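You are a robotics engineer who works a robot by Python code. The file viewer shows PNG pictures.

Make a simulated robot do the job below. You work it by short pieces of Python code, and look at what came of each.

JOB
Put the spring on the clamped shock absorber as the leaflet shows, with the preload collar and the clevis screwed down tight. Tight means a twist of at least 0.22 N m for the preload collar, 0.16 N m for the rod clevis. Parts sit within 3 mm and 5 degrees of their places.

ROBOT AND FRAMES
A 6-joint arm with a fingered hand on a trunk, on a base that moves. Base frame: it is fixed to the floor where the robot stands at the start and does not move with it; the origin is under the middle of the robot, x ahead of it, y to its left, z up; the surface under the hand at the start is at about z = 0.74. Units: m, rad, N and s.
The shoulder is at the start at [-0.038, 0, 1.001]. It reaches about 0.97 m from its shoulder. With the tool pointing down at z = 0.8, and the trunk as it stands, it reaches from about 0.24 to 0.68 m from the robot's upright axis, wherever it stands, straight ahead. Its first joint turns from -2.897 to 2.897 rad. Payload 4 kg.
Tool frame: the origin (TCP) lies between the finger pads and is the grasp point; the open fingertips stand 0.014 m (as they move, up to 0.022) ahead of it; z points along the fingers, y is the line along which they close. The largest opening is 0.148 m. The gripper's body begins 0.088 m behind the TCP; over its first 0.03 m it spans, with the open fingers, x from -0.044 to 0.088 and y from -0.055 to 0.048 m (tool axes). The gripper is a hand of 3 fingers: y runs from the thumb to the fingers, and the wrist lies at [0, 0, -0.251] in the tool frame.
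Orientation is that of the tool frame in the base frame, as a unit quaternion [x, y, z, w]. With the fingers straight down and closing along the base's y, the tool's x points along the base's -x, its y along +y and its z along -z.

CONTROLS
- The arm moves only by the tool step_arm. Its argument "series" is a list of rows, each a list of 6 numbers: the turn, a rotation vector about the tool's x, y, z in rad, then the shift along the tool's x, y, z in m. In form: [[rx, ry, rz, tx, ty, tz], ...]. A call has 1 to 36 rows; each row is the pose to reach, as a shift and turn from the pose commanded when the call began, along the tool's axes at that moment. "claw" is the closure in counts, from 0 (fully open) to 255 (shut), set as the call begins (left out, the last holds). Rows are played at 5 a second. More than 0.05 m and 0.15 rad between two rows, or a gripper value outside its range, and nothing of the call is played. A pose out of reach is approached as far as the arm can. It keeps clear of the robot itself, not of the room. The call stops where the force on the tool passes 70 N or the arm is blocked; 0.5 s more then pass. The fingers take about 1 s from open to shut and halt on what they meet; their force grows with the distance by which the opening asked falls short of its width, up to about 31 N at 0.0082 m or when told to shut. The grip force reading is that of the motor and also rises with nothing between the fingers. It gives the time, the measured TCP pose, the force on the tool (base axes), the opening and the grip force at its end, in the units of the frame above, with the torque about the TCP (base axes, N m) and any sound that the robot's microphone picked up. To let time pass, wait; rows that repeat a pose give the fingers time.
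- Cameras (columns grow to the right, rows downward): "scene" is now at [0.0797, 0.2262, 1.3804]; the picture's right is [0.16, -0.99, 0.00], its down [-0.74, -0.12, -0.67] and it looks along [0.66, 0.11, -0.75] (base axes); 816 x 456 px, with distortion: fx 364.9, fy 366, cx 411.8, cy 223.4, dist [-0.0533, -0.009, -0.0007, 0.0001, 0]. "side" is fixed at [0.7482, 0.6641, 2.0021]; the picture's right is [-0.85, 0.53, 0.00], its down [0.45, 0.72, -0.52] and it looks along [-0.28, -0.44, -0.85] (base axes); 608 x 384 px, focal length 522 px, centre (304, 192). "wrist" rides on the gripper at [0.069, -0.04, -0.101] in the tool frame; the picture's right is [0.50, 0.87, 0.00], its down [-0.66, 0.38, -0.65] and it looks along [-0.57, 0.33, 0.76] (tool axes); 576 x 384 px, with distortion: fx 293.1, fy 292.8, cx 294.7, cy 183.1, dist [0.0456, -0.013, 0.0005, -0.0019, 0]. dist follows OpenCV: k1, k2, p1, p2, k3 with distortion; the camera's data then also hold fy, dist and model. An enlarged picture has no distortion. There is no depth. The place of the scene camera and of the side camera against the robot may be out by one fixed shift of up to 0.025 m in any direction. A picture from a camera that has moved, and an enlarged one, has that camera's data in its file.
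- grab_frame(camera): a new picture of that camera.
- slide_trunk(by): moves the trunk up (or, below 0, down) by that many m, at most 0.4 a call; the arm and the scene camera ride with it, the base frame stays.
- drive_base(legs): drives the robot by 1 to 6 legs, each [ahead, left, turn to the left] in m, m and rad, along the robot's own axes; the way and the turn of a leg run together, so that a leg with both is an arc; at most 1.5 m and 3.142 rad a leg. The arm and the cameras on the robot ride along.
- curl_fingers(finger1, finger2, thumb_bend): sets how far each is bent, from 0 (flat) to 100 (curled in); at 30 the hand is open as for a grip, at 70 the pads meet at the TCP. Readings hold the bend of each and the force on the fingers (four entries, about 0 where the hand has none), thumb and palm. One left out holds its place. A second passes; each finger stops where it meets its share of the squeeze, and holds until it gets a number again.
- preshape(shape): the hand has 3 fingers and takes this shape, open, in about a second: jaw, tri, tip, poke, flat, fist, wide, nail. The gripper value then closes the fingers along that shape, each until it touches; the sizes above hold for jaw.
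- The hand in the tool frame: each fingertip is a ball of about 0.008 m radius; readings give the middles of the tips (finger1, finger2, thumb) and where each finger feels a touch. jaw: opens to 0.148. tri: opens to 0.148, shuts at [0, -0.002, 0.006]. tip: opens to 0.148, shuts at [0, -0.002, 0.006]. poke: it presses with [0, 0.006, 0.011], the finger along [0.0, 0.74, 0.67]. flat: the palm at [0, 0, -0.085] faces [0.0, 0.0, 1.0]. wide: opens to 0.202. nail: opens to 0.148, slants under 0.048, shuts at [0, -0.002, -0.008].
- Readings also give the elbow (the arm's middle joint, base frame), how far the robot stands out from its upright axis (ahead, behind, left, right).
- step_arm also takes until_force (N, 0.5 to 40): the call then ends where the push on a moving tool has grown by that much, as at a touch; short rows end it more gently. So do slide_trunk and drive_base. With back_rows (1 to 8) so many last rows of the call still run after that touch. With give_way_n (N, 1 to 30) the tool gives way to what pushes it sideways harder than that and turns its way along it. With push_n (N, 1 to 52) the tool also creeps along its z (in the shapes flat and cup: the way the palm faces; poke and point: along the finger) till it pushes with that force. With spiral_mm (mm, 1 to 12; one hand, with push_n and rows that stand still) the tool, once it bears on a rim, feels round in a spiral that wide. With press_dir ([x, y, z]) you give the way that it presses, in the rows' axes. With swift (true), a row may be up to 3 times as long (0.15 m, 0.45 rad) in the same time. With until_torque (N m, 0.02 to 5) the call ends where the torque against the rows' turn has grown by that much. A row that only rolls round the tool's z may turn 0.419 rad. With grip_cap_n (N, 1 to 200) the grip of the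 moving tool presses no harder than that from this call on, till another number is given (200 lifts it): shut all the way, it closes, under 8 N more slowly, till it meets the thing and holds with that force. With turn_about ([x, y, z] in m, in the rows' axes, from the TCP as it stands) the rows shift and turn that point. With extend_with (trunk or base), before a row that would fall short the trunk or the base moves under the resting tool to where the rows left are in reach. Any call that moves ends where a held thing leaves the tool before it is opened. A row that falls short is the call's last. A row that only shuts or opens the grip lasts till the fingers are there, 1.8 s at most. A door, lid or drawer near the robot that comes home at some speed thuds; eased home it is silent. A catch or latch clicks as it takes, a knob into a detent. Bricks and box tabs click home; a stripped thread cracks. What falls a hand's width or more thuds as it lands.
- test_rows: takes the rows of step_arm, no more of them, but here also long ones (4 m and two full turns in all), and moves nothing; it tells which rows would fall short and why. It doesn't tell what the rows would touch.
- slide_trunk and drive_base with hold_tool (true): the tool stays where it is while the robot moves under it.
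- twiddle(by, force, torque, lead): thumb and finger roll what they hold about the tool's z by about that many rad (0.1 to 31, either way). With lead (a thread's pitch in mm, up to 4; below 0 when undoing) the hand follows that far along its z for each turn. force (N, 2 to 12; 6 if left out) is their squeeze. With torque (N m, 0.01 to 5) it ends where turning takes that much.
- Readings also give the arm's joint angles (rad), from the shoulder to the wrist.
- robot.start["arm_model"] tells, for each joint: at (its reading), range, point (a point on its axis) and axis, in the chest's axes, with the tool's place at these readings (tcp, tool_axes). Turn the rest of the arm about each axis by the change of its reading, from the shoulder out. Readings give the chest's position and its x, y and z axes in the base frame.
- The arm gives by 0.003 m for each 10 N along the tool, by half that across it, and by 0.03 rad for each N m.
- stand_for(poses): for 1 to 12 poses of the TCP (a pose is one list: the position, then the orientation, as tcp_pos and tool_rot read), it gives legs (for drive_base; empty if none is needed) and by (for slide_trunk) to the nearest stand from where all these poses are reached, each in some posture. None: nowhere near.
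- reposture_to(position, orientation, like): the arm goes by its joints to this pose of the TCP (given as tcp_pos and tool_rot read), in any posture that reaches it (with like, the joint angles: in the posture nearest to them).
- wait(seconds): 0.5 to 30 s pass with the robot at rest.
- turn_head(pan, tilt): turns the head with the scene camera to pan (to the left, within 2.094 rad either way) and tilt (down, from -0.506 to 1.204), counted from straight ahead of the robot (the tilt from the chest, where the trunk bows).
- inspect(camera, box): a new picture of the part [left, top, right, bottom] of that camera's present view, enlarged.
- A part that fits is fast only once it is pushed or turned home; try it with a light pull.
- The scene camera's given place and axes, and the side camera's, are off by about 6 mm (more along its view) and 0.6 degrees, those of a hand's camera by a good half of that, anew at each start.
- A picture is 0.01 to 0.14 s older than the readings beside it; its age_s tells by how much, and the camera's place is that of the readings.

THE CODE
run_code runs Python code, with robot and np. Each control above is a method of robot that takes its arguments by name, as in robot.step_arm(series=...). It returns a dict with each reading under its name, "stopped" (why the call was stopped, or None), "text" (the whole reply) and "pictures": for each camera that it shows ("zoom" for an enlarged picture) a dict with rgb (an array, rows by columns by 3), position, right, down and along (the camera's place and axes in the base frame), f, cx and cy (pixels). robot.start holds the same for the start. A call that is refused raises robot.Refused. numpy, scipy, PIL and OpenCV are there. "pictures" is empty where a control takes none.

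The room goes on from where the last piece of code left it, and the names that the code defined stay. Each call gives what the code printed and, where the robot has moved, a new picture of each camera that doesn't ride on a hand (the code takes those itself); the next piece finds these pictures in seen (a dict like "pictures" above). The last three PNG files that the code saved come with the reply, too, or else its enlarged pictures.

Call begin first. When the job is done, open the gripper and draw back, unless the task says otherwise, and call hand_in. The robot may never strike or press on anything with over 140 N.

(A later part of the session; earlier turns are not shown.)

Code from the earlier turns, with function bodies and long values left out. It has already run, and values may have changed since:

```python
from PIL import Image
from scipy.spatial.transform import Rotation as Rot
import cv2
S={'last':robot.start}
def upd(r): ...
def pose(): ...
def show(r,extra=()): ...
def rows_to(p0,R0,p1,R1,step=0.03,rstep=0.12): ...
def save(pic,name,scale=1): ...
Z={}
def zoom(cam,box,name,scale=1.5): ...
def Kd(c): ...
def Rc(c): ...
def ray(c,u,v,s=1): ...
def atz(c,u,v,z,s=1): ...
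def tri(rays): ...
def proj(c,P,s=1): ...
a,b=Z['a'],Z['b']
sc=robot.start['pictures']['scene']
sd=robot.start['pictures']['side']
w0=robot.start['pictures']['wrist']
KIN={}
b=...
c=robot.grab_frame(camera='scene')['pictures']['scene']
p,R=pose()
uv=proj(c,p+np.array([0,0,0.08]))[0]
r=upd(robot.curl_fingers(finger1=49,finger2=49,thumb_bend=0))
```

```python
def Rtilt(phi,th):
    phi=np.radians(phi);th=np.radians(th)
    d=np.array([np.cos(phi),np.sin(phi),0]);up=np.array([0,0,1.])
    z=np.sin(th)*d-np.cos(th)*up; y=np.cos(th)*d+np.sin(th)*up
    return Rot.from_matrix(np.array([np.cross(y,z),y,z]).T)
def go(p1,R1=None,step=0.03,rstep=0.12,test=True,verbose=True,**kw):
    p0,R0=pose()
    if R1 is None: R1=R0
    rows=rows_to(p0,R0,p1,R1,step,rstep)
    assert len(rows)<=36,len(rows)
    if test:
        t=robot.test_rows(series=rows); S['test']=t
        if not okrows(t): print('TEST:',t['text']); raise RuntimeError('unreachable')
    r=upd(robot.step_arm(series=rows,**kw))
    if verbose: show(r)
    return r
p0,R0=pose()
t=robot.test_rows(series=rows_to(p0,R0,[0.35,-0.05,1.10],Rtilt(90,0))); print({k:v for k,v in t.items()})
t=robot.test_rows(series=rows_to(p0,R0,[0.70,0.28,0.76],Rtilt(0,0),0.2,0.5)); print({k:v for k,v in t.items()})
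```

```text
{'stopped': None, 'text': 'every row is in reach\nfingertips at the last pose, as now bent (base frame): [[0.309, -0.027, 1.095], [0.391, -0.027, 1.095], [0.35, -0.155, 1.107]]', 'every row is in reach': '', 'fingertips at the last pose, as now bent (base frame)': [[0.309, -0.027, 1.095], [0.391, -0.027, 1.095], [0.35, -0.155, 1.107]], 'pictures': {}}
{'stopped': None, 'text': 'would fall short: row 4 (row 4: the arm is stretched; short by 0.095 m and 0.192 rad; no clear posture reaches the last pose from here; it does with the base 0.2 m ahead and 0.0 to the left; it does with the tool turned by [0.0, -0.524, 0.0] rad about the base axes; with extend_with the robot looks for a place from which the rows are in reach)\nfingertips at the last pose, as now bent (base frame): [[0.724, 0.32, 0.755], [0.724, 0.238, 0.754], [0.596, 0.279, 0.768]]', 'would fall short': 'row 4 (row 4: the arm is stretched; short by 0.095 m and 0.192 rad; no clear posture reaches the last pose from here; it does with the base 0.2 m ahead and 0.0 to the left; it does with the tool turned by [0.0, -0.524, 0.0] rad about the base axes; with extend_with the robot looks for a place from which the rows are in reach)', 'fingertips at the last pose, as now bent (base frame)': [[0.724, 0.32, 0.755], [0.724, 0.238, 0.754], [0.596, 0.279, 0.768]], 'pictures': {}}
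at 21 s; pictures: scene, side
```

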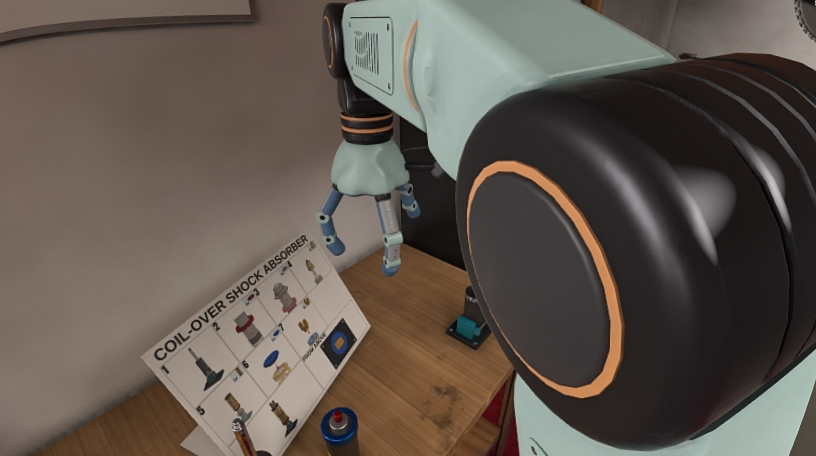

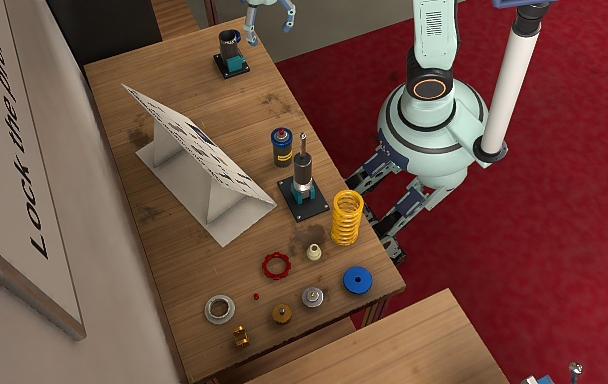

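```python
def okrows(t): return 'every row is in reach' in t['text']
CAL=[]
def snap(name=None,scale=1.5,store=True):
    c=robot.grab_frame(camera='wrist')['pictures']['wrist']
    c=dict(c); c['tcp']=pose()
    if store: CAL.append(c)
    if name: save(c,name+'.png',scale)
    return c
upd(robot.turn_head(pan=-0.1,tilt=0.85))
upd(robot.curl_fingers(finger1=10,finger2=10,thumb_bend=10))
for i,(p,ph) in enumerate([([0.37,-0.06,1.08],90),([0.36,0.0,1.08],45),([0.36,0.06,1.08],0),([0.42,0.08,1.08],-40),([0.45,0.05,1.08],-80)]):
    go(p,Rtilt(ph,0)); upd(robot.wait(seconds=0.5)); snap(f'w{i}')
ims=[np.asarray(c['rgb']) for c in CAL]
Image.fromarray(np.vstack([np.hstack(ims[:2]),np.hstack(ims[2:4]),np.hstack([ims[4],ims[4]*0])]).astype(np.uint8)).save('m.png')
```

```text
t 25.3 stop: None | p [0.3698, -0.0608, 1.0788] q [0.0, 1.0, -0.002, -0.001] F [1.3, 0.6, -0.4] T [-0.01, -0.01, 0.0] w 0.1662 gf 0.0
t 27.5 stop: None | p [0.359, 0.0004, 1.0813] q [0.383, 0.924, 0.0, -0.001] F [0.7, 0.1, -0.3] T [-0.02, -0.03, 0.02] w 0.1662 gf 0.1
t 29.9 stop: None | p [0.3612, 0.0593, 1.0813] q [0.708, 0.707, -0.001, 0.0] F [0.1, -0.4, -0.4] T [-0.02, -0.01, 0.0] w 0.1662 gf 0.2
t 32.0 stop: None | p [0.421, 0.0799, 1.079] q [0.907, 0.421, -0.001, -0.001] F [0.4, -0.2, 0.7] T [-0.02, -0.01, 0.0] w 0.1662 gf 0.0
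t 34.1 stop: None | p [0.4487, 0.0497, 1.0791] q [0.996, 0.086, 0.002, 0.0] F [-0.7, 0.1, -0.2] T [-0.02, -0.01, 0.02] w 0.1662 gf 0.1
at 35 s; pictures: scene, side, w3.png, w4.png, m.png
```

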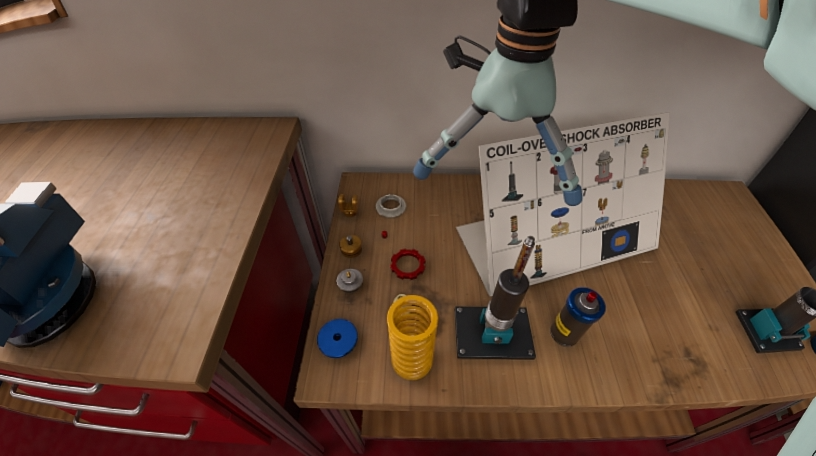

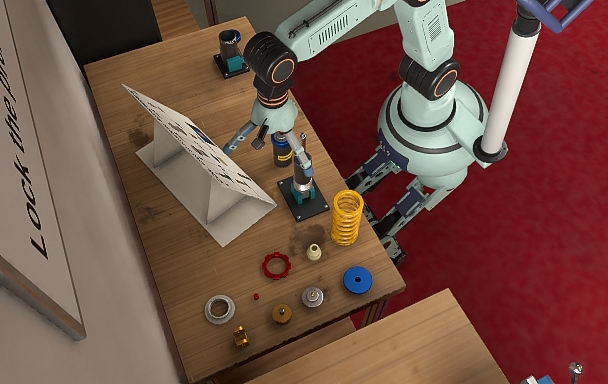

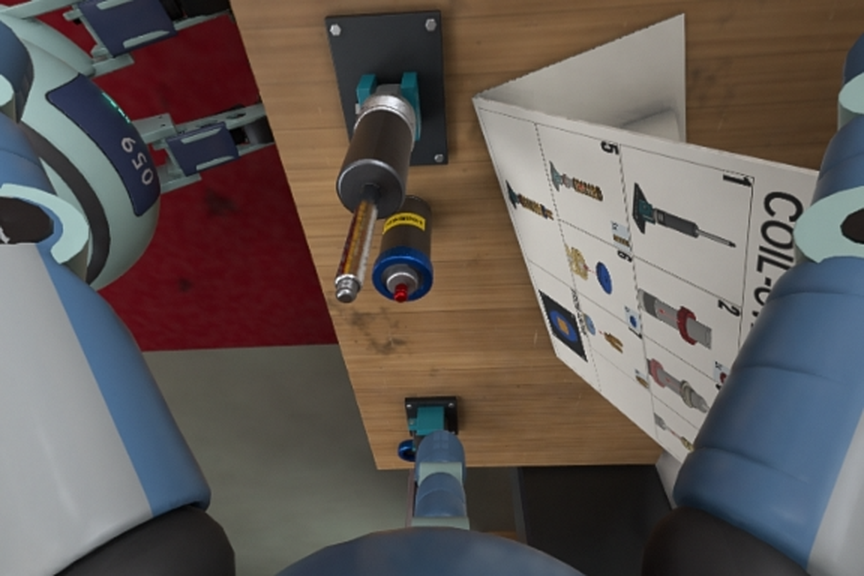

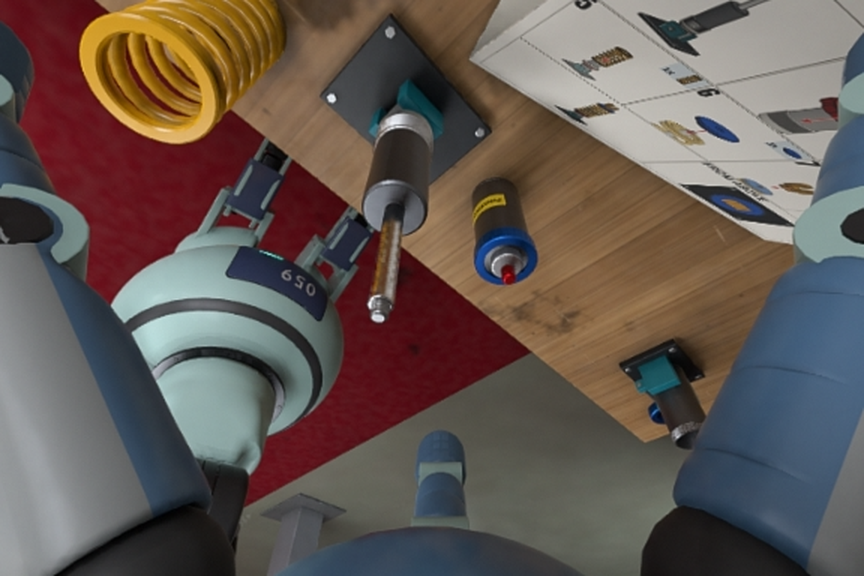

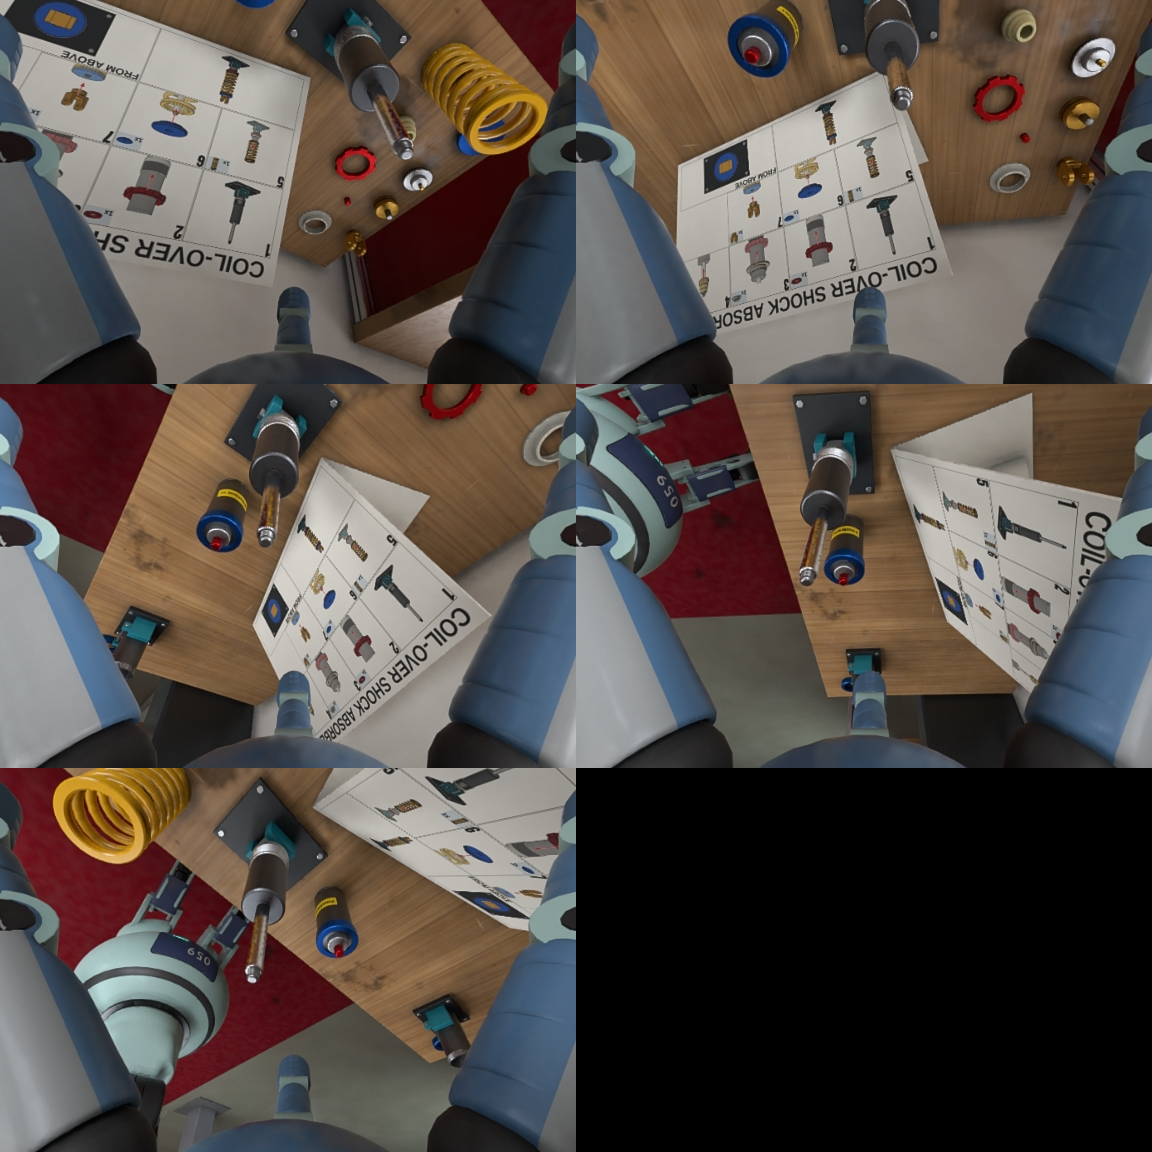

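```python
for i,(p,ph,th) in enumerate([([0.44,0.24,1.05],-40,0),([0.48,0.26,1.03],0,0),([0.47,0.20,1.03],45,0),([0.42,0.16,1.05],90,0),([0.42,0.06,1.08],40,-15),([0.40,0.02,1.08],30,-25)]):
    go(p,Rtilt(ph,th)); upd(robot.wait(seconds=0.5)); snap()
def montage(cs,name='m.png',cols=2):
    ims=[np.asarray(c['rgb']) if isinstance(c,dict) else c for c in cs]
    while len(ims)%cols: ims.append(ims[0]*0)
    Image.fromarray(np.vstack([np.hstack(ims[i:i+cols]) for i in range(0,len(ims),cols)]).astype(np.uint8)).save(name)
montage(CAL[5:])
for c in CAL[:3]:
    p,R=c['tcp']; print(R.inv().apply(np.array(c['position'])-p), (R.inv()*Rot.from_matrix(Rc(c))).as_rotvec())
```

```text
t 36.4 stop: None | p [0.4406, 0.2435, 1.0513] q [0.907, 0.422, -0.002, 0.0] F [-0.2, 0.6, 0.5] T [-0.02, 0.02, 0.0] w 0.1662 gf 0.1
t 38.5 stop: None | p [0.4778, 0.2582, 1.0305] q [0.704, 0.71, 0.0, 0.0] F [0.1, 0.2, 0.4] T [-0.03, 0.01, -0.04] w 0.1662 gf 0.0
t 40.8 stop: None | p [0.4693, 0.1989, 1.0297] q [0.383, 0.924, 0.001, 0.002] F [-0.9, 0.6, -0.5] T [0.0, 0.03, 0.01] w 0.1662 gf 0.0
t 43.0 stop: None | p [0.4205, 0.161, 1.0503] q [-0.002, 1.0, 0.002, 0.002] F [-0.1, -0.8, -1.0] T [-0.02, -0.01, 0.0] w 0.1662 gf 0.0
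t 45.5 stop: None | p [0.4226, 0.0589, 1.0796] q [0.42, 0.898, -0.122, -0.055] F [0.7, -0.3, -0.4] T [0.01, 0.02, -0.03] w 0.1662 gf 0.1
t 47.1 stop: None | p [0.3977, 0.0186, 1.08] q [0.489, 0.845, -0.185, -0.111] F [-0.7, -0.1, 0.2] T [0.01, 0.02, 0.0] w 0.1662 gf 0.1
[ 0.0677 -0.0401 -0.1005] [-0.6471 -0.3725  1.0019]
[ 0.0685 -0.0405 -0.0993] [-0.6464 -0.3739  1.0003]
[ 0.0685 -0.0404 -0.0977] [-0.6437 -0.3716  1.0014]
at 48 s; pictures: scene, side, m.png
```

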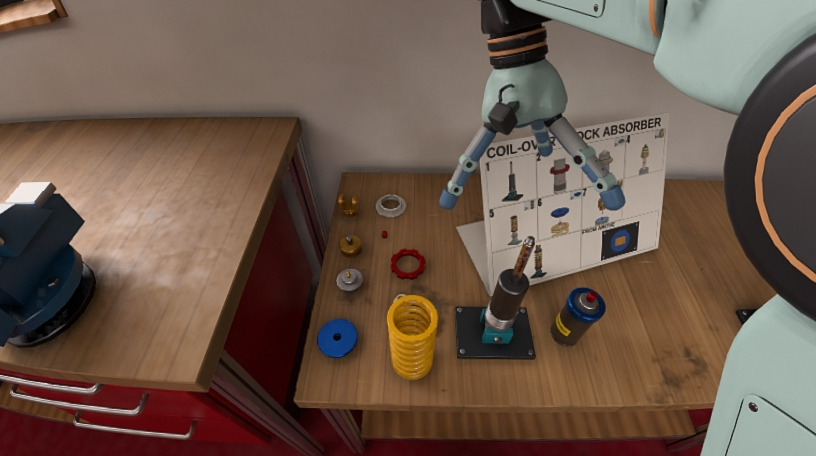

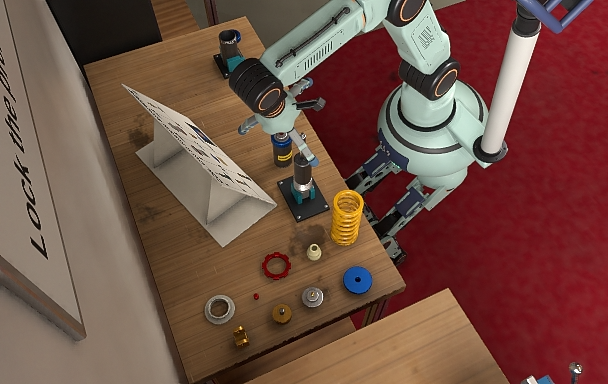

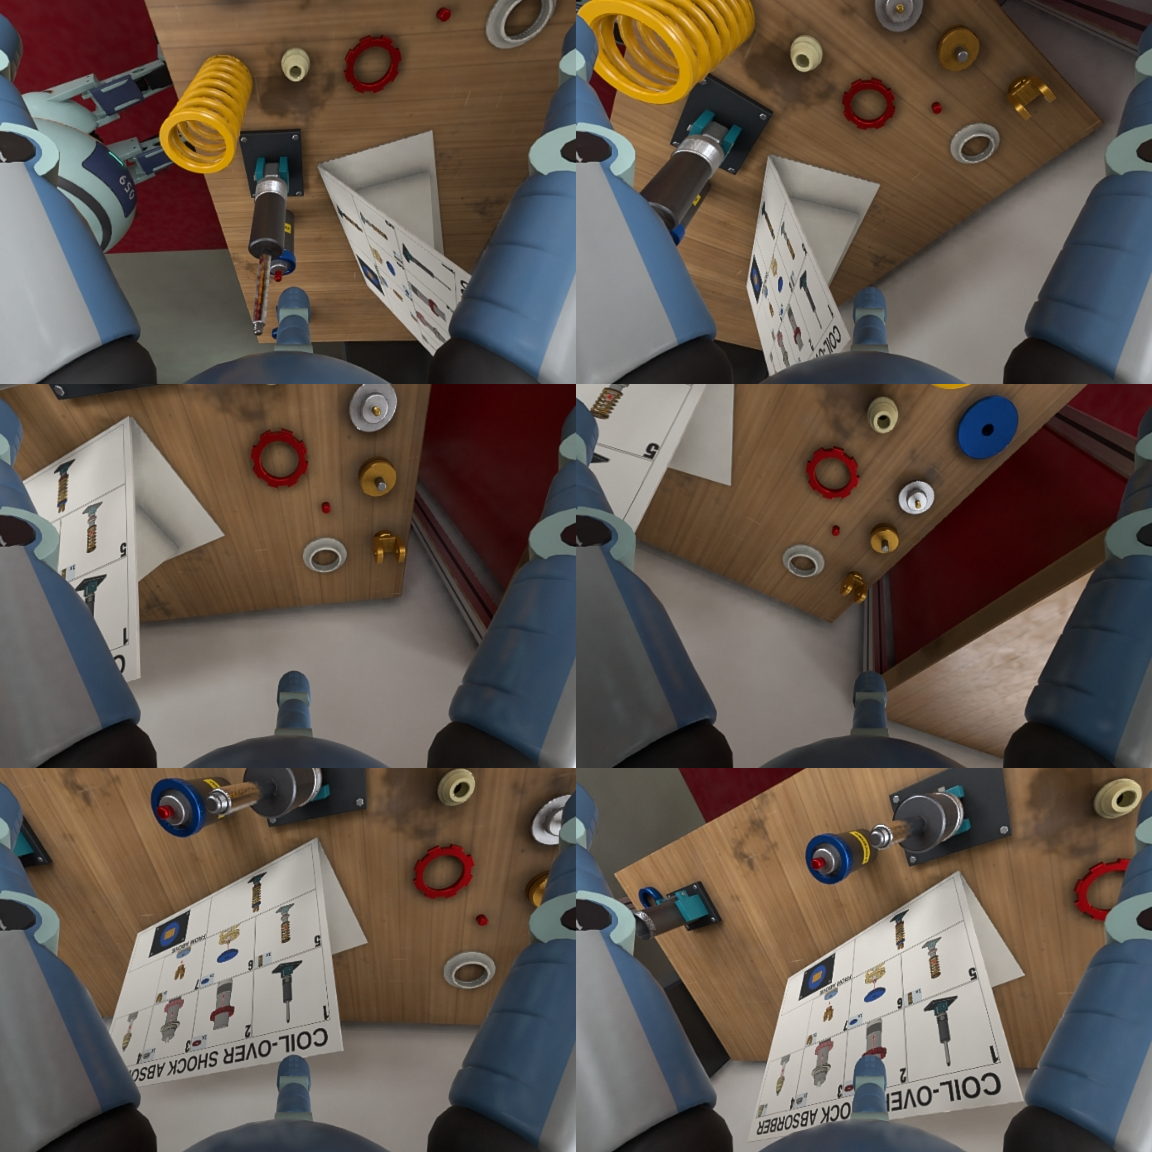

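```python
from scipy.optimize import least_squares
from scipy.sparse import lil_matrix
sift=cv2.SIFT_create(nfeatures=4000,contrastThreshold=0.015,enable_precise_upscale=True) if 'enable_precise_upscale' in (cv2.SIFT_create.__doc__ or '') else cv2.SIFT_create(nfeatures=4000,contrastThreshold=0.015)
print(cv2.__version__, 'enable_precise_upscale' in (cv2.SIFT_create.__doc__ or ''))
mask=np.full((384,576),255,np.uint8)
cv2.fillPoly(mask,[np.array([[0,0],[35,40],[35,110],[70,150],[70,190],[150,330],[270,345],[270,278],[318,278],[320,345],[440,330],[515,170],[525,110],[545,40],[576,0],[576,384],[0,384]])],0)
def feats(c,m=None):
    g=cv2.cvtColor(np.asarray(c['rgb']).astype(np.uint8),cv2.COLOR_RGB2GRAY)
    k,d=sift.detectAndCompute(g,m)
    pts=np.array([q.pt for q in k]); 
    d=np.sqrt(d/(d.sum(1,keepdims=True)+1e-9)).astype(np.float32)
    K,D=Kd(c); n=cv2.undistortPoints(pts[:,None,:],K,D)[:,0]
    return pts,n,d
FE=[feats(c,mask) for c in CAL]
print([len(f[0]) for f in FE])
def match(ci,fi,cj,fj,tol=0.006,ratio=0.8):
    m=cv2.BFMatcher().knnMatch(fi[2],fj[2],k=2); out=[]
    Ri,Rj=Rc(ci),Rc(cj);oi,oj=np.array(ci['position']),np.array(cj['position'])
    for a,b in m:
        if a.distance<ratio*b.distance:
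            wi=Ri@np.r_[fi[1][a.queryIdx],1];wj=Rj@np.r_[fj[1][a.trainIdx],1]
            wi/=np.linalg.norm(wi);wj/=np.linalg.norm(wj)
            if wi@wj>0.998: continue
            P,e=tri([(oi,wi),(oj,wj)])
            if e[0]<tol and 0.72<P[2]<1.05 and 0.2<P[0]<0.85 and (P-oi)@wi>0.1: out.append((a.queryIdx,a.trainIdx))
    return out
par={}
def find(x):
    while par.setdefault(x,x)!=x: x=par[x]
    return x
cnt=np.zeros((len(CAL),len(CAL)),int)
for i in range(len(CAL)):
    for j in range(i+1,len(CAL)):
        ms=match(CAL[i],FE[i],CAL[j],FE[j],0.004); cnt[i,j]=len(ms)
        for a,b in ms: par[find((i,a))]=find((j,b))
print(cnt)
tr={}
for k in list(par): tr.setdefault(find(k),[]).append(k)
TR=[t for t in tr.values() if len(set(i for i,_ in t))==len(t)]
print(len(TR),np.bincount([len(t) for t in TR]))
```

```text
4.12.0 True
[732, 731, 759, 666, 705, 661, 532, 318, 327, 667, 711]
[[  0 161  91  23  14   2   4  28  19  97  70]
 [  0   0 150  43   8   8  16  41  37 194 126]
 [  0   0   0 114  36  21  17  40   0 221 208]
 [  0   0   0   0  72  32  25  28   3  98  98]
 [  0   0   0   0   0  15  11  18   1  35  57]
 [  0   0   0   0   0   0   7  25  19  25  18]
 [  0   0   0   0   0   0   0  38  20  26  17]
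 [  0   0   0   0   0   0   0   0  45  56  36]
 [  0   0   0   0   0   0   0   0   0  30  16]
 [  0   0   0   0   0   0   0   0   0   0  36]
 [  0   0   0   0   0   0   0   0   0   0   0]]
706 [  0   0 355 155  99  50  31  13   2   1]
at 48 s; pictures: none, as the robot has not moved
```

```python
def BA(CAL,FE,TR,sp=0.0007,sr=0.0015):
    n=len(CAL)
    R0=[Rc(c) for c in CAL];O0=np.array([c['position'] for c in CAL],float)
    P0=np.array([tri([(O0[i],(lambda w:w/np.linalg.norm(w))(R0[i]@np.r_[FE[i][1][a],1])) for i,a in t])[0] for t in TR])
    ci=np.array([i for t in TR for i,a in t]);pi=np.array([k for k,t in enumerate(TR) for _ in t]);ob=np.array([FE[i][1][a] for t in TR for i,a in t])
    def cams(x):
        he=x[:6];dd=x[6:6+6*n].reshape(n,6)
        Rs=np.array([Rot.from_rotvec(dd[i,:3]).as_matrix()@R0[i]@Rot.from_rotvec(he[:3]).as_matrix() for i in range(n)])
        Os=np.array([O0[i]+R0[i]@he[3:]+dd[i,3:] for i in range(n)])
        return Rs,Os
    def res(x,w):
        Rs,Os=cams(x);P=x[6+6*n:].reshape(-1,3)
        X=np.einsum('nij,ni->nj',Rs[ci],P[pi]-Os[ci])
        e=(X[:,:2]/X[:,2:]-ob)*293/0.4*w[:,None]
        dd=x[6:6+6*n].reshape(n,6)
        return np.r_[e.ravel(),(dd/np.r_[[sr]*3,[sp]*3]).ravel(),x[:6]/np.r_[[0.008]*3,[0.004]*3]]
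    x=np.r_[np.zeros(6+6*n),P0.ravel()];w=np.ones(len(ci))
    m=len(ci)
    for it in range(15):
        r0=res(x,w);J=lil_matrix((len(r0),len(x)))
        Jc=np.zeros((len(r0),6+6*n))
        for k in range(6+6*n):
            y=x.copy();y[k]+=1e-6;Jc[:,k]=(res(y,w)-r0)/1e-6
        import scipy.sparse as sp_
        rr=[];cc=[];vv=[]
        for k in range(3):
            y=x.copy();y[6+6*n+k::3]+=1e-6;d=((res(y,w)-r0)/1e-6)[:2*m]
            rr+=list(range(2*m));cc+=list(np.repeat(pi,2)*3+k);vv+=list(d)
        Jp=sp_.csr_matrix((vv,(rr,cc)),shape=(len(r0),3*len(TR)))
        J=sp_.hstack([sp_.csr_matrix(Jc),Jp]).tocsc()
        H=(J.T@J+sp_.identity(len(x))*1e-3).tocsc()
        from scipy.sparse.linalg import splu
        lu=splu(H); x=x-lu.solve(J.T@r0)
        e=np.linalg.norm(res(x,np.ones(m))[:2*m].reshape(-1,2),axis=1)
        w=1/np.sqrt(1+(e/1.5)**2)
    sd=[np.sqrt(lu.solve(np.eye(len(x))[k])[k]) for k in range(6)]
    print('median err px',np.median(e)*0.4,'he',x[:6],'sd',np.array(sd))
    print(x[6:6+6*n].reshape(n,6))
    Rs,Os=cams(x)
    return x[:6],Rs,Os,x[6+6*n:].reshape(-1,3),e,pi
HE,RS,OS,PTS,E,PI=BA(CAL,FE,TR)
def withpose(c,R,O):
    d=dict(c);d['position']=O;d['right'],d['down'],d['along']=R.T;return d
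CB=[withpose(c,RS[i],OS[i]) for i,c in enumerate(CAL)]
def fixw(c):
    R=Rc(c); return withpose(c,R@Rot.from_rotvec(HE[:3]).as_matrix(),np.array(c['position'])+R@HE[3:])
good=np.array([len(t)>=3 and E[PI==k].max()<2.5 for k,t in enumerate(TR)])
zz=PTS[good][:,2]; print(np.histogram(zz,bins=np.arange(0.73,0.77,0.002)))
```

```text
median err px 0.18295710220710104 he [-0.0017 -0.0003  0.0029  0.001   0.0013 -0.0005] sd [0.0008 0.0014 0.0017 0.0004 0.001  0.0013]
[[-0.001   0.0018  0.0014 -0.      0.0004 -0.0004]
 [ 0.0001  0.      0.0004 -0.0002 -0.0005 -0.0001]
 [-0.0016 -0.0003  0.0003 -0.0003  0.0001  0.0004]
 [-0.0004  0.0001 -0.0012  0.0008  0.0003 -0.0003]
 [ 0.0017  0.0001  0.0004 -0.     -0.0006 -0.0003]
 [-0.0009 -0.0007  0.     -0.0008  0.0004  0.0007]
 [ 0.0003 -0.0012 -0.0014  0.0001 -0.0001  0.    ]
 [-0.0006 -0.      0.0013 -0.0001 -0.      0.0003]
 [ 0.0008 -0.0007  0.0002  0.0002 -0.0003  0.0001]
 [ 0.0011 -0.     -0.0022  0.0006  0.0005 -0.0007]
 [-0.0006  0.0009  0.0003 -0.0003 -0.0002  0.0003]]
(array([ 0,  1,  6, 17, 27,  9,  3,  1,  1,  1,  3,  1,  0,  0,  0,  0,  0,
        0,  2,  2]), array([0.73 , 0.732, 0.734, 0.736, 0.738, 0.74 , 0.742, 0.744, 0.746,
       0.748, 0.75 , 0.752, 0.754, 0.756, 0.758, 0.76 , 0.762, 0.764,
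       0.766, 0.768, 0.77 ]))
at 48 s; pictures: none, as the robot has not moved
```

```python
from scipy.ndimage import map_coordinates, gaussian_filter
def circ(x,y,z,r,n=72):
    a=np.linspace(0,2*np.pi,n,endpoint=False); return np.c_[x+r*np.cos(a),y+r*np.sin(a),np.full(n,z)]
def crop(c,center,half=0.06,size=500,curves=(),pts=()):
    P=np.array(center,float); uv=proj(c,P)[0]; dist=(P-np.array(c['position']))@Rc(c)[:,2]
    h=half*c['f']/dist; s=size/(2*h)
    M=np.array([[s,0,size/2-s*uv[0]],[0,s,size/2-s*uv[1]]])
    im=cv2.warpAffine(np.asarray(c['rgb']).astype(np.uint8),M,(size,size),flags=cv2.INTER_CUBIC)
    cols=[(0,255,0),(255,0,255),(0,255,255),(255,255,0),(255,128,0),(255,255,255)]
    for k,C in enumerate(curves):
        q=proj(c,C)*s+M[:,2]
        for u,v in q: cv2.circle(im,(int(round(u*16)),int(round(v*16))),14,cols[k%6],-1,cv2.LINE_AA,4)
    for C in pts:
        u,v=proj(c,C)[0]*s+M[:,2]; cv2.drawMarker(im,(int(round(u)),int(round(v))),(0,255,0),cv2.MARKER_CROSS,12,1)
    return im
def fitcirc(cs,x0,free=(1,1,1,1),w=2.5,iters=6,arcs=None,verbose=True):
    x=np.array(x0,float);free=np.array(free,bool)
    for it in range(iters):
        obs=[]
        for ic,c in enumerate(cs):
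            im=np.asarray(c['rgb']).astype(float)
            C=circ(*x,n=90);uv=proj(c,C);t=np.roll(uv,-1,0)-np.roll(uv,1,0);nn=np.c_[t[:,1],-t[:,0]];nn/=np.linalg.norm(nn,axis=1)[:,None]
            ww=(w[ic] if np.ndim(w) else w)*(1 if it<3 else 0.6)
            ss=np.arange(-ww-1,ww+1.01,0.1);Q=uv[:,None,:]+nn[:,None,:]*ss[None,:,None]
            pr=np.stack([map_coordinates(im[:,:,k],[Q[...,1],Q[...,0]],order=3,mode='nearest') for k in range(3)],-1)
            g=np.linalg.norm(pr[:,10:]-pr[:,:-10],axis=2);sm=ss[5:-5]
            k=g.argmax(1);ok=(k>0)&(k<len(sm)-1)&(g.max(1)>5)&(uv[:,0]>3)&(uv[:,1]>3)&(uv[:,0]<im.shape[1]-3)&(uv[:,1]<im.shape[0]-3)
            if arcs is not None:
                d=np.array(c['position'])[:2]-x[:2];d/=np.linalg.norm(d);cs_=(C[:,:2]-x[:2])@d/x[3]
                ok&=(cs_>=arcs[0])&(cs_<=arcs[1])
            sc_=np.linalg.norm(np.array(c['position'])-x[:3])/c['f']
            obs.append((c,ok,uv+nn*sm[k][:,None],nn,sc_))
        def res(y):
            z=x.copy();z[free]=y;C=circ(*z,n=90)
            return np.concatenate([(((proj(c,C)-q)*nn).sum(1)*s_*1000)[ok] for c,ok,q,nn,s_ in obs])
        s=least_squares(res,x[free],loss='cauchy',f_scale=0.3,x_scale=0.001);x[free]=s.x
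    if verbose: print('fit',x,'n',len(s.fun),'med mm',np.median(np.abs(s.fun)).round(3))
    return x
tips=[(0,(407,152)),(1,(327,99)),(2,(266,542-384)),(3,(807-576,579-384)),(4,(253,976-768)),(5,(257,331)),(9,(214,803-768)),(10,(878-576,836-768))]
print(tri([ray(CB[i],*q) for i,q in tips]))
bt=[(0,(375,80)),(1,(893-576,48)),(2,(274,473-384)),(3,(824-576,508-384)),(4,(264,906-768)),(5,(266,249)),(10,(936-576,817-768))]
P,e=tri([ray(CB[i],*q) for i,q in bt]);print(P,e)
x=fitcirc([CB[i] for i in (0,1,2,3,4,5,10)],[*P,0.02])
montage([crop(CB[i],[x[0],x[1],0.89],0.09,400,[circ(*x,n=36)]) for i in (0,2,3,4,5,6)],cols=3)
```

```text
(array([0.3616, 0.0191, 1.0211]), [0.0007, 0.0015, 0.0017, 0.0009, 0.0009, 0.001, 0.0004, 0.0007])
[0.3615 0.0207 0.9167] [0.0067, 0.0018, 0.0007, 0.0017, 0.0034, 0.0042, 0.0129]
fit [0.3627 0.0187 0.9219 0.0222] n 534 med mm 0.643
at 48 s; pictures: m.png
```

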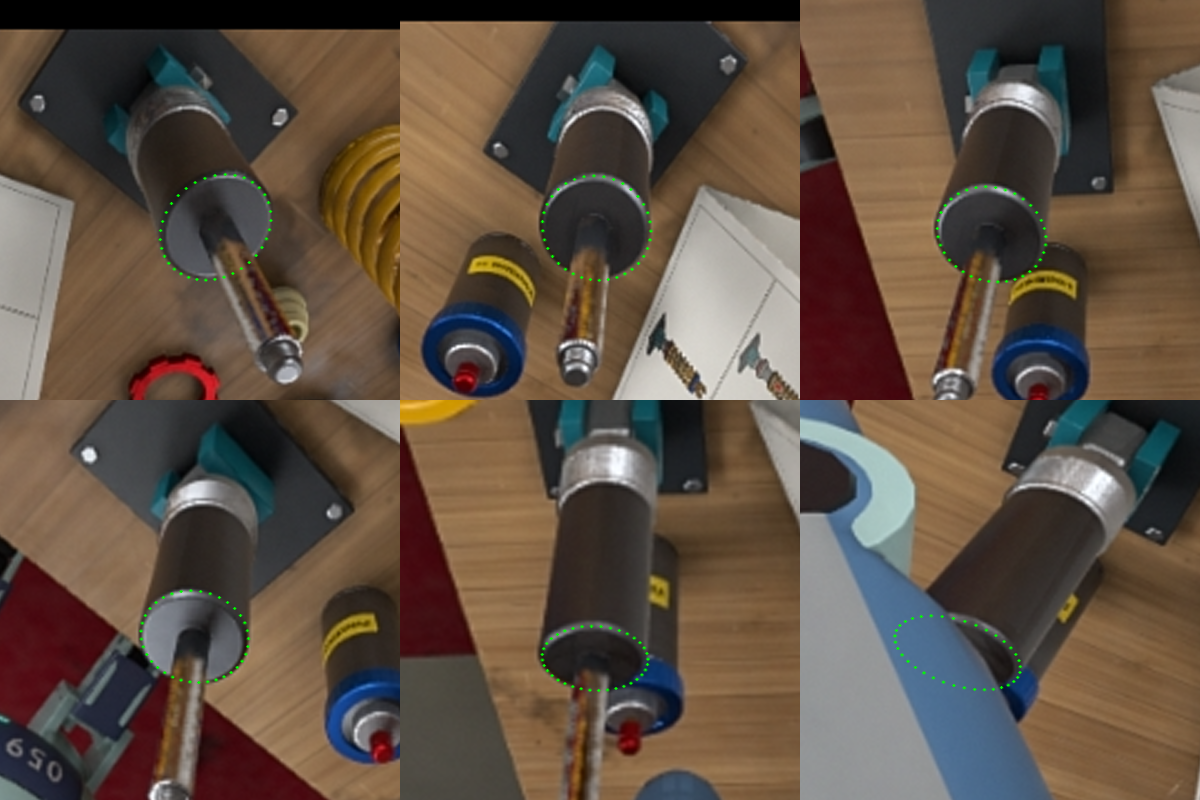

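```python
LM={}
def T(name,obs):
    P,e=tri([ray(CB[i],u%576,v%384) for i,u,v in obs]);LM[name]=P;print(name,P,e)
T('bolt_fl',[(2,333,403),(3,863,401),(4,260,789),(5,297,140),(9,361,802),(10,1004,829)])
T('bolt_nl',[(0,404,39),(3,799,404),(4,221,833),(5,244,141)])
T('bolt_fr',[(0,295,33),(2,283,478),(3,868,489),(4,320,856),(5,297,191)])
T('redcap',[(0,347,201),(1,1025,138),(5,443,14),(6,937,107),(7,326,507),(8,835,530),(9,481,920)])
T('collar',[(0,355,163),(1,999,98),(5,372,64),(6,868,103),(7,279,458),(8,833,472),(9,443,870)])
T('seat',[(0,315,222),(1,1010,179),(6,975,145),(7,325,555),(8,803,561),(9,470,971)])
T('bump',[(1,1021,30),(5,293,67),(6,803,57),(8,885,417),(9,457,789),(10,1125,797)])
T('clevis',[(0,355,244),(1,1075,173),(6,1030,98),(7,389,549),(8,854,588)])
T('res',[(1,753,56),(2,215,545),(3,843,579),(4,339,949),(9,164,812),(10,818,864)])
T('springtop',[(0,508,121),(4,99,817),(5,199,139),(6,632,48)])
T('leaf_bl',[(0,310,77),(1,881,70),(2,322,459),(3,891,448),(4,314,808),(5,318,163),(6,769,155),(7,130,417),(9,318,838),(10,960,871)])
T('leaf_tl',[(0,273,287),(1,953,276),(2,492,617),(7,139,678),(9,342,1051),(10,1023,1102)])
T('leaf_back',[(2,430,496),(3,1031,393),(5,433,130),(6,880,183),(7,224,537),(8,731,485),(9,367,943),(10,1025,976)])
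T('leaf_br',[(1,678,164),(2,253,622),(3,946,621),(9,139,923),(10,788,978)])
T('tablecorner',[(0,325,267),(1,1066,215),(6,1101,122),(7,402,594),(8,832,621)])
go([0.36,-0.17,1.10],Rtilt(30,0))
zoom('side',[195,240,300,355],'a',2); zoom('side',[295,180,385,310],'b',2)
zoom('scene',[325,185,440,290],'c',1.5)
```

```text
bolt_fl [0.4107 0.0742 0.758 ] [0.002, 0.0002, 0.0008, 0.0033, 0.0018, 0.0012]
bolt_nl [0.329  0.0839 0.7542] [0.0018, 0.0002, 0.0008, 0.0011]
bolt_fr [ 0.3955 -0.0457  0.7517] [0.0018, 0.0061, 0.0014, 0.0015, 0.0045]
redcap [0.6171 0.2069 0.7448] [0.0005, 0.0011, 0.0003, 0.0008, 0.0005, 0.0009, 0.001]
collar [0.5308 0.1627 0.7426] [0.0003, 0.0015, 0.0023, 0.0005, 0.001, 0.0014, 0.0015]
seat [0.7085 0.1869 0.7428] [0.0014, 0.0014, 0.0013, 0.0012, 0.0017, 0.0013]
bump [0.4298 0.184  0.7633] [0.0025, 0.0021, 0.0007, 0.0022, 0.0023, 0.0023]
clevis [0.6985 0.2856 0.7711] [0.0006, 0.0007, 0.0016, 0.0014, 0.001]
res [ 0.3465 -0.1174  0.8751] [0.0008, 0.0026, 0.001, 0.0022, 0.0008, 0.0006]
springtop [0.3274 0.1781 0.8955] [0.002, 0.0029, 0.0027, 0.0033]
leaf_bl [0.4388 0.0035 0.7392] [0.0027, 0.0086, 0.0018, 0.001, 0.003, 0.0027, 0.0007, 0.0001, 0.0028, 0.003]
leaf_tl [0.5839 0.0332 1.004 ] [0.0013, 0.0007, 0.0008, 0.001, 0.0006, 0.0004]
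leaf_back [0.6266 0.0397 0.7399] [0.0002, 0.0016, 0.0013, 0.0027, 0.0027, 0.0022, 0.0008, 0.0014]
leaf_br [ 0.5051 -0.3916  0.7518] [0.0037, 0.0033, 0.0053, 0.0145, 0.0057]
tablecorner [0.8459 0.3071 0.7386] [0.0009, 0.0045, 0.0019, 0.0033, 0.0026]
t 49.4 stop: None | p [0.3613, -0.1665, 1.0986] q [0.499, 0.867, 0.001, 0.001] F [0.3, 0.6, 0.2] T [0.02, -0.01, 0.0] w 0.1662 gf 0.0
a {'position': [0.7482, 0.6641, 2.0021], 'right': [-0.8486, 0.529, 0.0], 'down': [0.4506, 0.7227, -0.5241], 'along': [-0.2773, -0.4447, -0.8517], 'f': 1744.6, 'cx': 492.7, 'cy': -160.3, 'age_s': 0.122} (384, 608, 3)
b {'position': [0.7482, 0.6641, 2.0021], 'right': [-0.8486, 0.529, 0.0], 'down': [0.4506, 0.7227, -0.5241], 'along': [-0.2773, -0.4447, -0.8517], 'f': 1543.3, 'cx': 197.7, 'cy': 35.4, 'age_s': 0.122} (384, 608, 3)
c {'position': [0.08, 0.2003, 1.3793], 'right': [-0.0995, -0.995, 0.0001], 'down': [-0.7486, 0.0748, -0.6588], 'along': [0.6555, -0.0656, -0.7523], 'f': 1569.0, 'cx': 534.7, 'cy': 165.2, 'age_s': 0.126} (453, 816, 3)
at 49 s; pictures: scene, side, a.png, b.png, c.png
```

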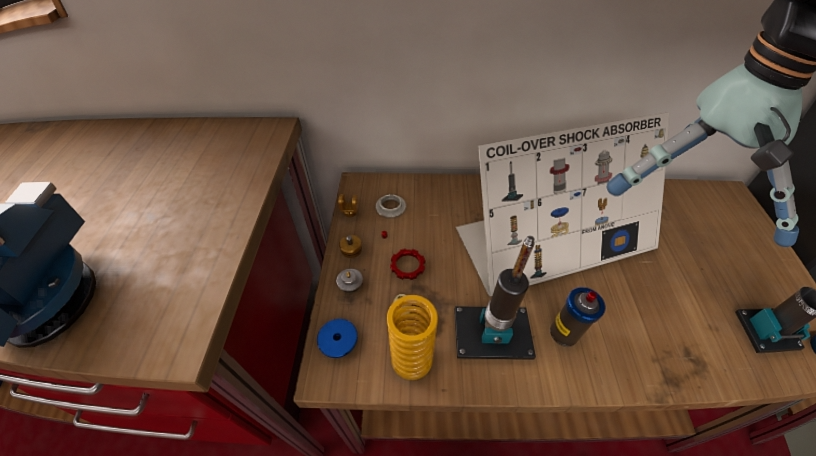

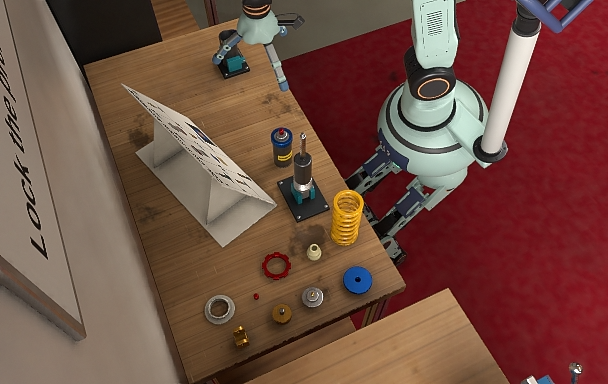

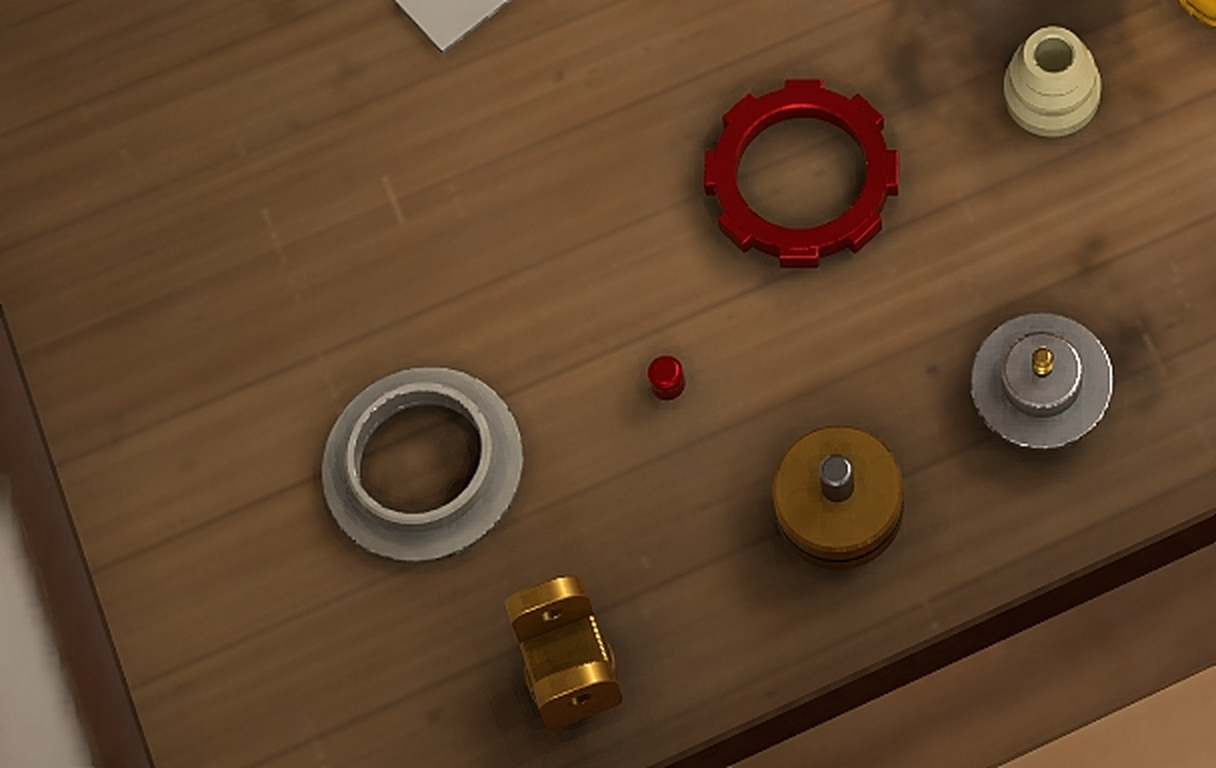

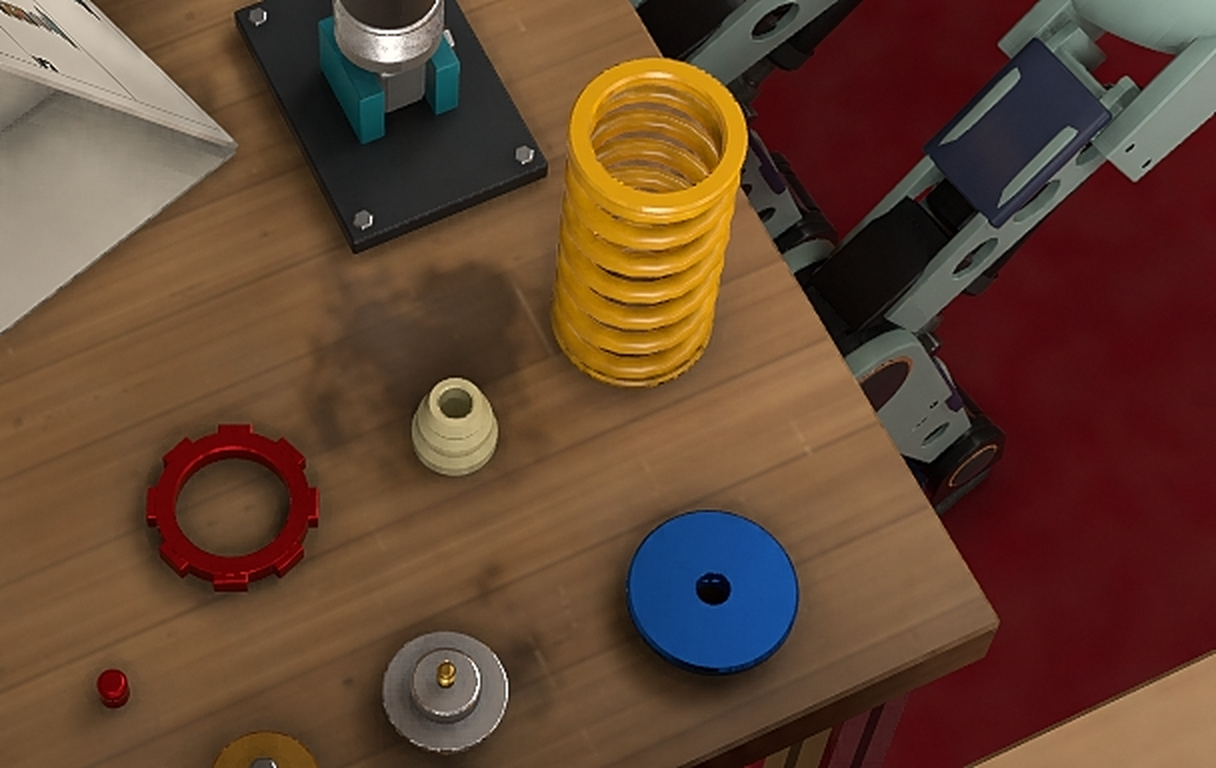

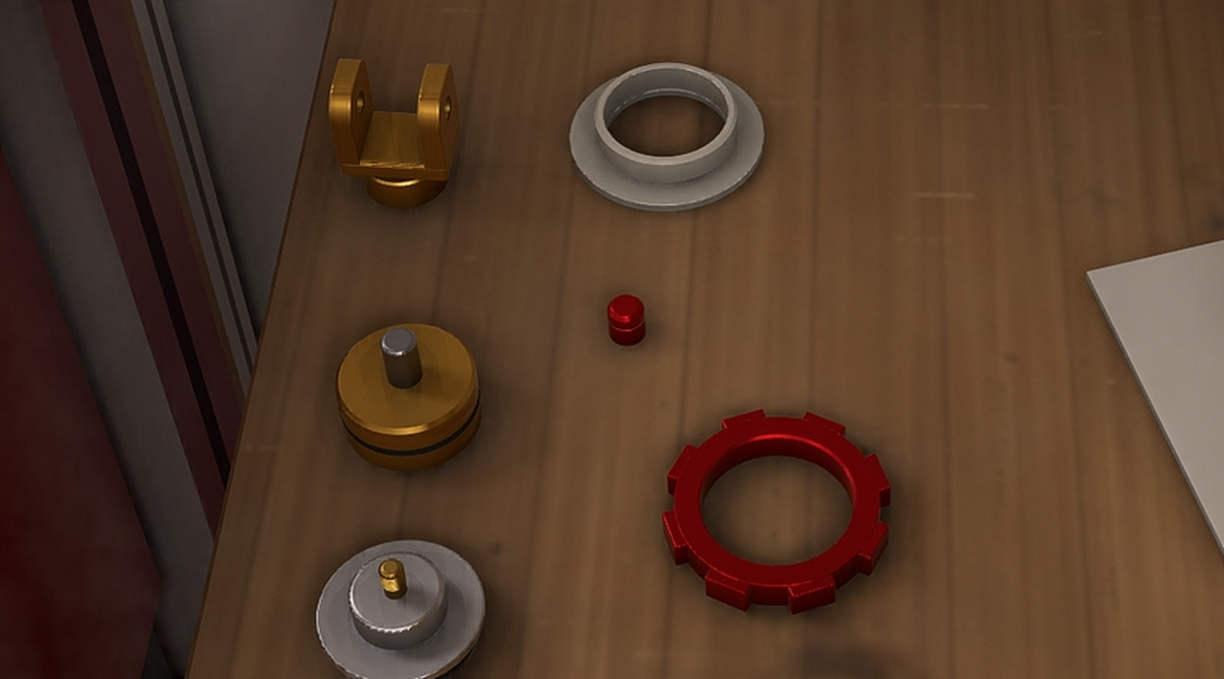

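```python
goodk=[k for k,t in enumerate(TR) if len(t)>=3 and E[PI==k].max()<2.5]
DESC=np.array([FE[i][2][a] for k in goodk for i,a in TR[k]]);DP=np.array([PTS[k] for k in goodk for _ in TR[k]]);DK=np.array([k for k in goodk for _ in TR[k]])
def corr(c,gate):
    pts,n,d=feats(c); uv=proj(c,DP); D=np.linalg.norm(DESC[:,None,:]-d[None,:,:],axis=2) if len(d)<1500 else None
    D=np.sqrt(np.maximum(0,2-2*DESC@d.T))
    G=np.linalg.norm(uv[:,None,:]-pts[None],axis=2)<gate
    D=np.where(G,D,9); j=D.argmin(1); dm=D.min(1); best={}
    for i in np.where(dm<0.42)[0]:
        if DK[i] not in best or dm[i]<best[DK[i]][0]: best[DK[i]]=(dm[i],DP[i],n[j[i]])
    return [(v[1],v[2]) for v in best.values()]
def solvecam(c,prs,prior=(0.012,0.02),fs=0.0012):
    P=np.array([p for p,_ in prs]);n=np.array([q for _,q in prs]);R0=Rc(c);O=np.array(c['position'])
    def res(x):
        X=(P-O-x[3:])@(R0@Rot.from_rotvec(x[:3]).as_matrix())
        return ((X[:,:2]/X[:,2:]-n)*X[:,2:]).ravel()
    x=np.zeros(6)
    for f in (0.01,0.004,0.002,fs):
        for _ in range(5):
            e=np.linalg.norm(res(x).reshape(-1,2),axis=1);w=np.repeat(1/(1+(e/f)**2),2)
            x=least_squares(lambda y:np.r_[res(y)*w/f,y[:3]/prior[0],y[3:]/prior[1]],x,x_scale=0.01).x
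    e=np.linalg.norm(res(x).reshape(-1,2),axis=1)
    print('n',len(e),'inl',(e<0.002).sum(),'med',np.median(e[e<0.003]).round(4),x)
    return x,e
def nrm(c,u,v,s):
    o,w=ray(c,u,v,s);X=w@Rc(c);return X[:2]/X[2]
prs=[]
for b in ([100,60,300,250],[190,200,410,360],[200,90,380,250]):
    c=robot.inspect(camera='side',box=b)['pictures']['zoom']; prs+=corr(c,c['f']*0.03)
man=[(LM['leaf_back'],nrm(Z['a'],443,50,2)),(LM['redcap'],nrm(Z['a'],666,377,2)),(LM['collar'],nrm(Z['a'],802,173,2)),(LM['bolt_fl'],nrm(Z['b'],363,217,2)),(LM['bolt_nl'],nrm(Z['b'],524,153,2)),(np.array([0.3616,0.0191,1.0211]),nrm(b0:=robot.start['pictures']['side'],303,134.5,1)),(LM['leaf_tl'],nrm(b0,210,174,1))]
XS,e=solvecam(b0,prs+man[:-1]*3); print(e[-6:])
def fixs(c): return withpose(c,Rc(c)@Rot.from_rotvec(XS[:3]).as_matrix(),np.array(c['position'])+XS[3:])
prs=[]
for b in ([450,100,690,300],[290,160,500,400],[440,220,740,410]):
    c=robot.inspect(camera='scene',box=b)['pictures']['zoom']; prs+=corr(c,c['f']*0.04)
XC,e=solvecam(c,prs)
def fixc(c): return withpose(c,Rc(c)@Rot.from_rotvec(XC[:3]).as_matrix(),np.array(c['position'])+XC[3:])
cs=fixs(robot.inspect(camera='side',box=[265,120,345,220])['pictures']['zoom']);cc=fixc(robot.inspect(camera='scene',box=[450,230,570,365])['pictures']['zoom'])
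cv=[circ(0.3622,0.019,0.922,0.022,36),circ(0.3622,0.019,1.021,0.005,12),circ(0.3622,0.019,0.83,0.024,36)]
montage([crop(c,[0.362,0.019,0.9],0.11,700,cv) for c in (cs,cc)])
```

```text
n 92 inl 87 med 0.0006 [-0.0014  0.003   0.0017  0.0141 -0.0049 -0.0075]
[0.0017 0.0002 0.0012 0.0017 0.0011 0.0002]
n 161 inl 148 med 0.0004 [-0.0023  0.0071  0.0031  0.0078  0.0025  0.0071]
at 49 s; pictures: m.png
```

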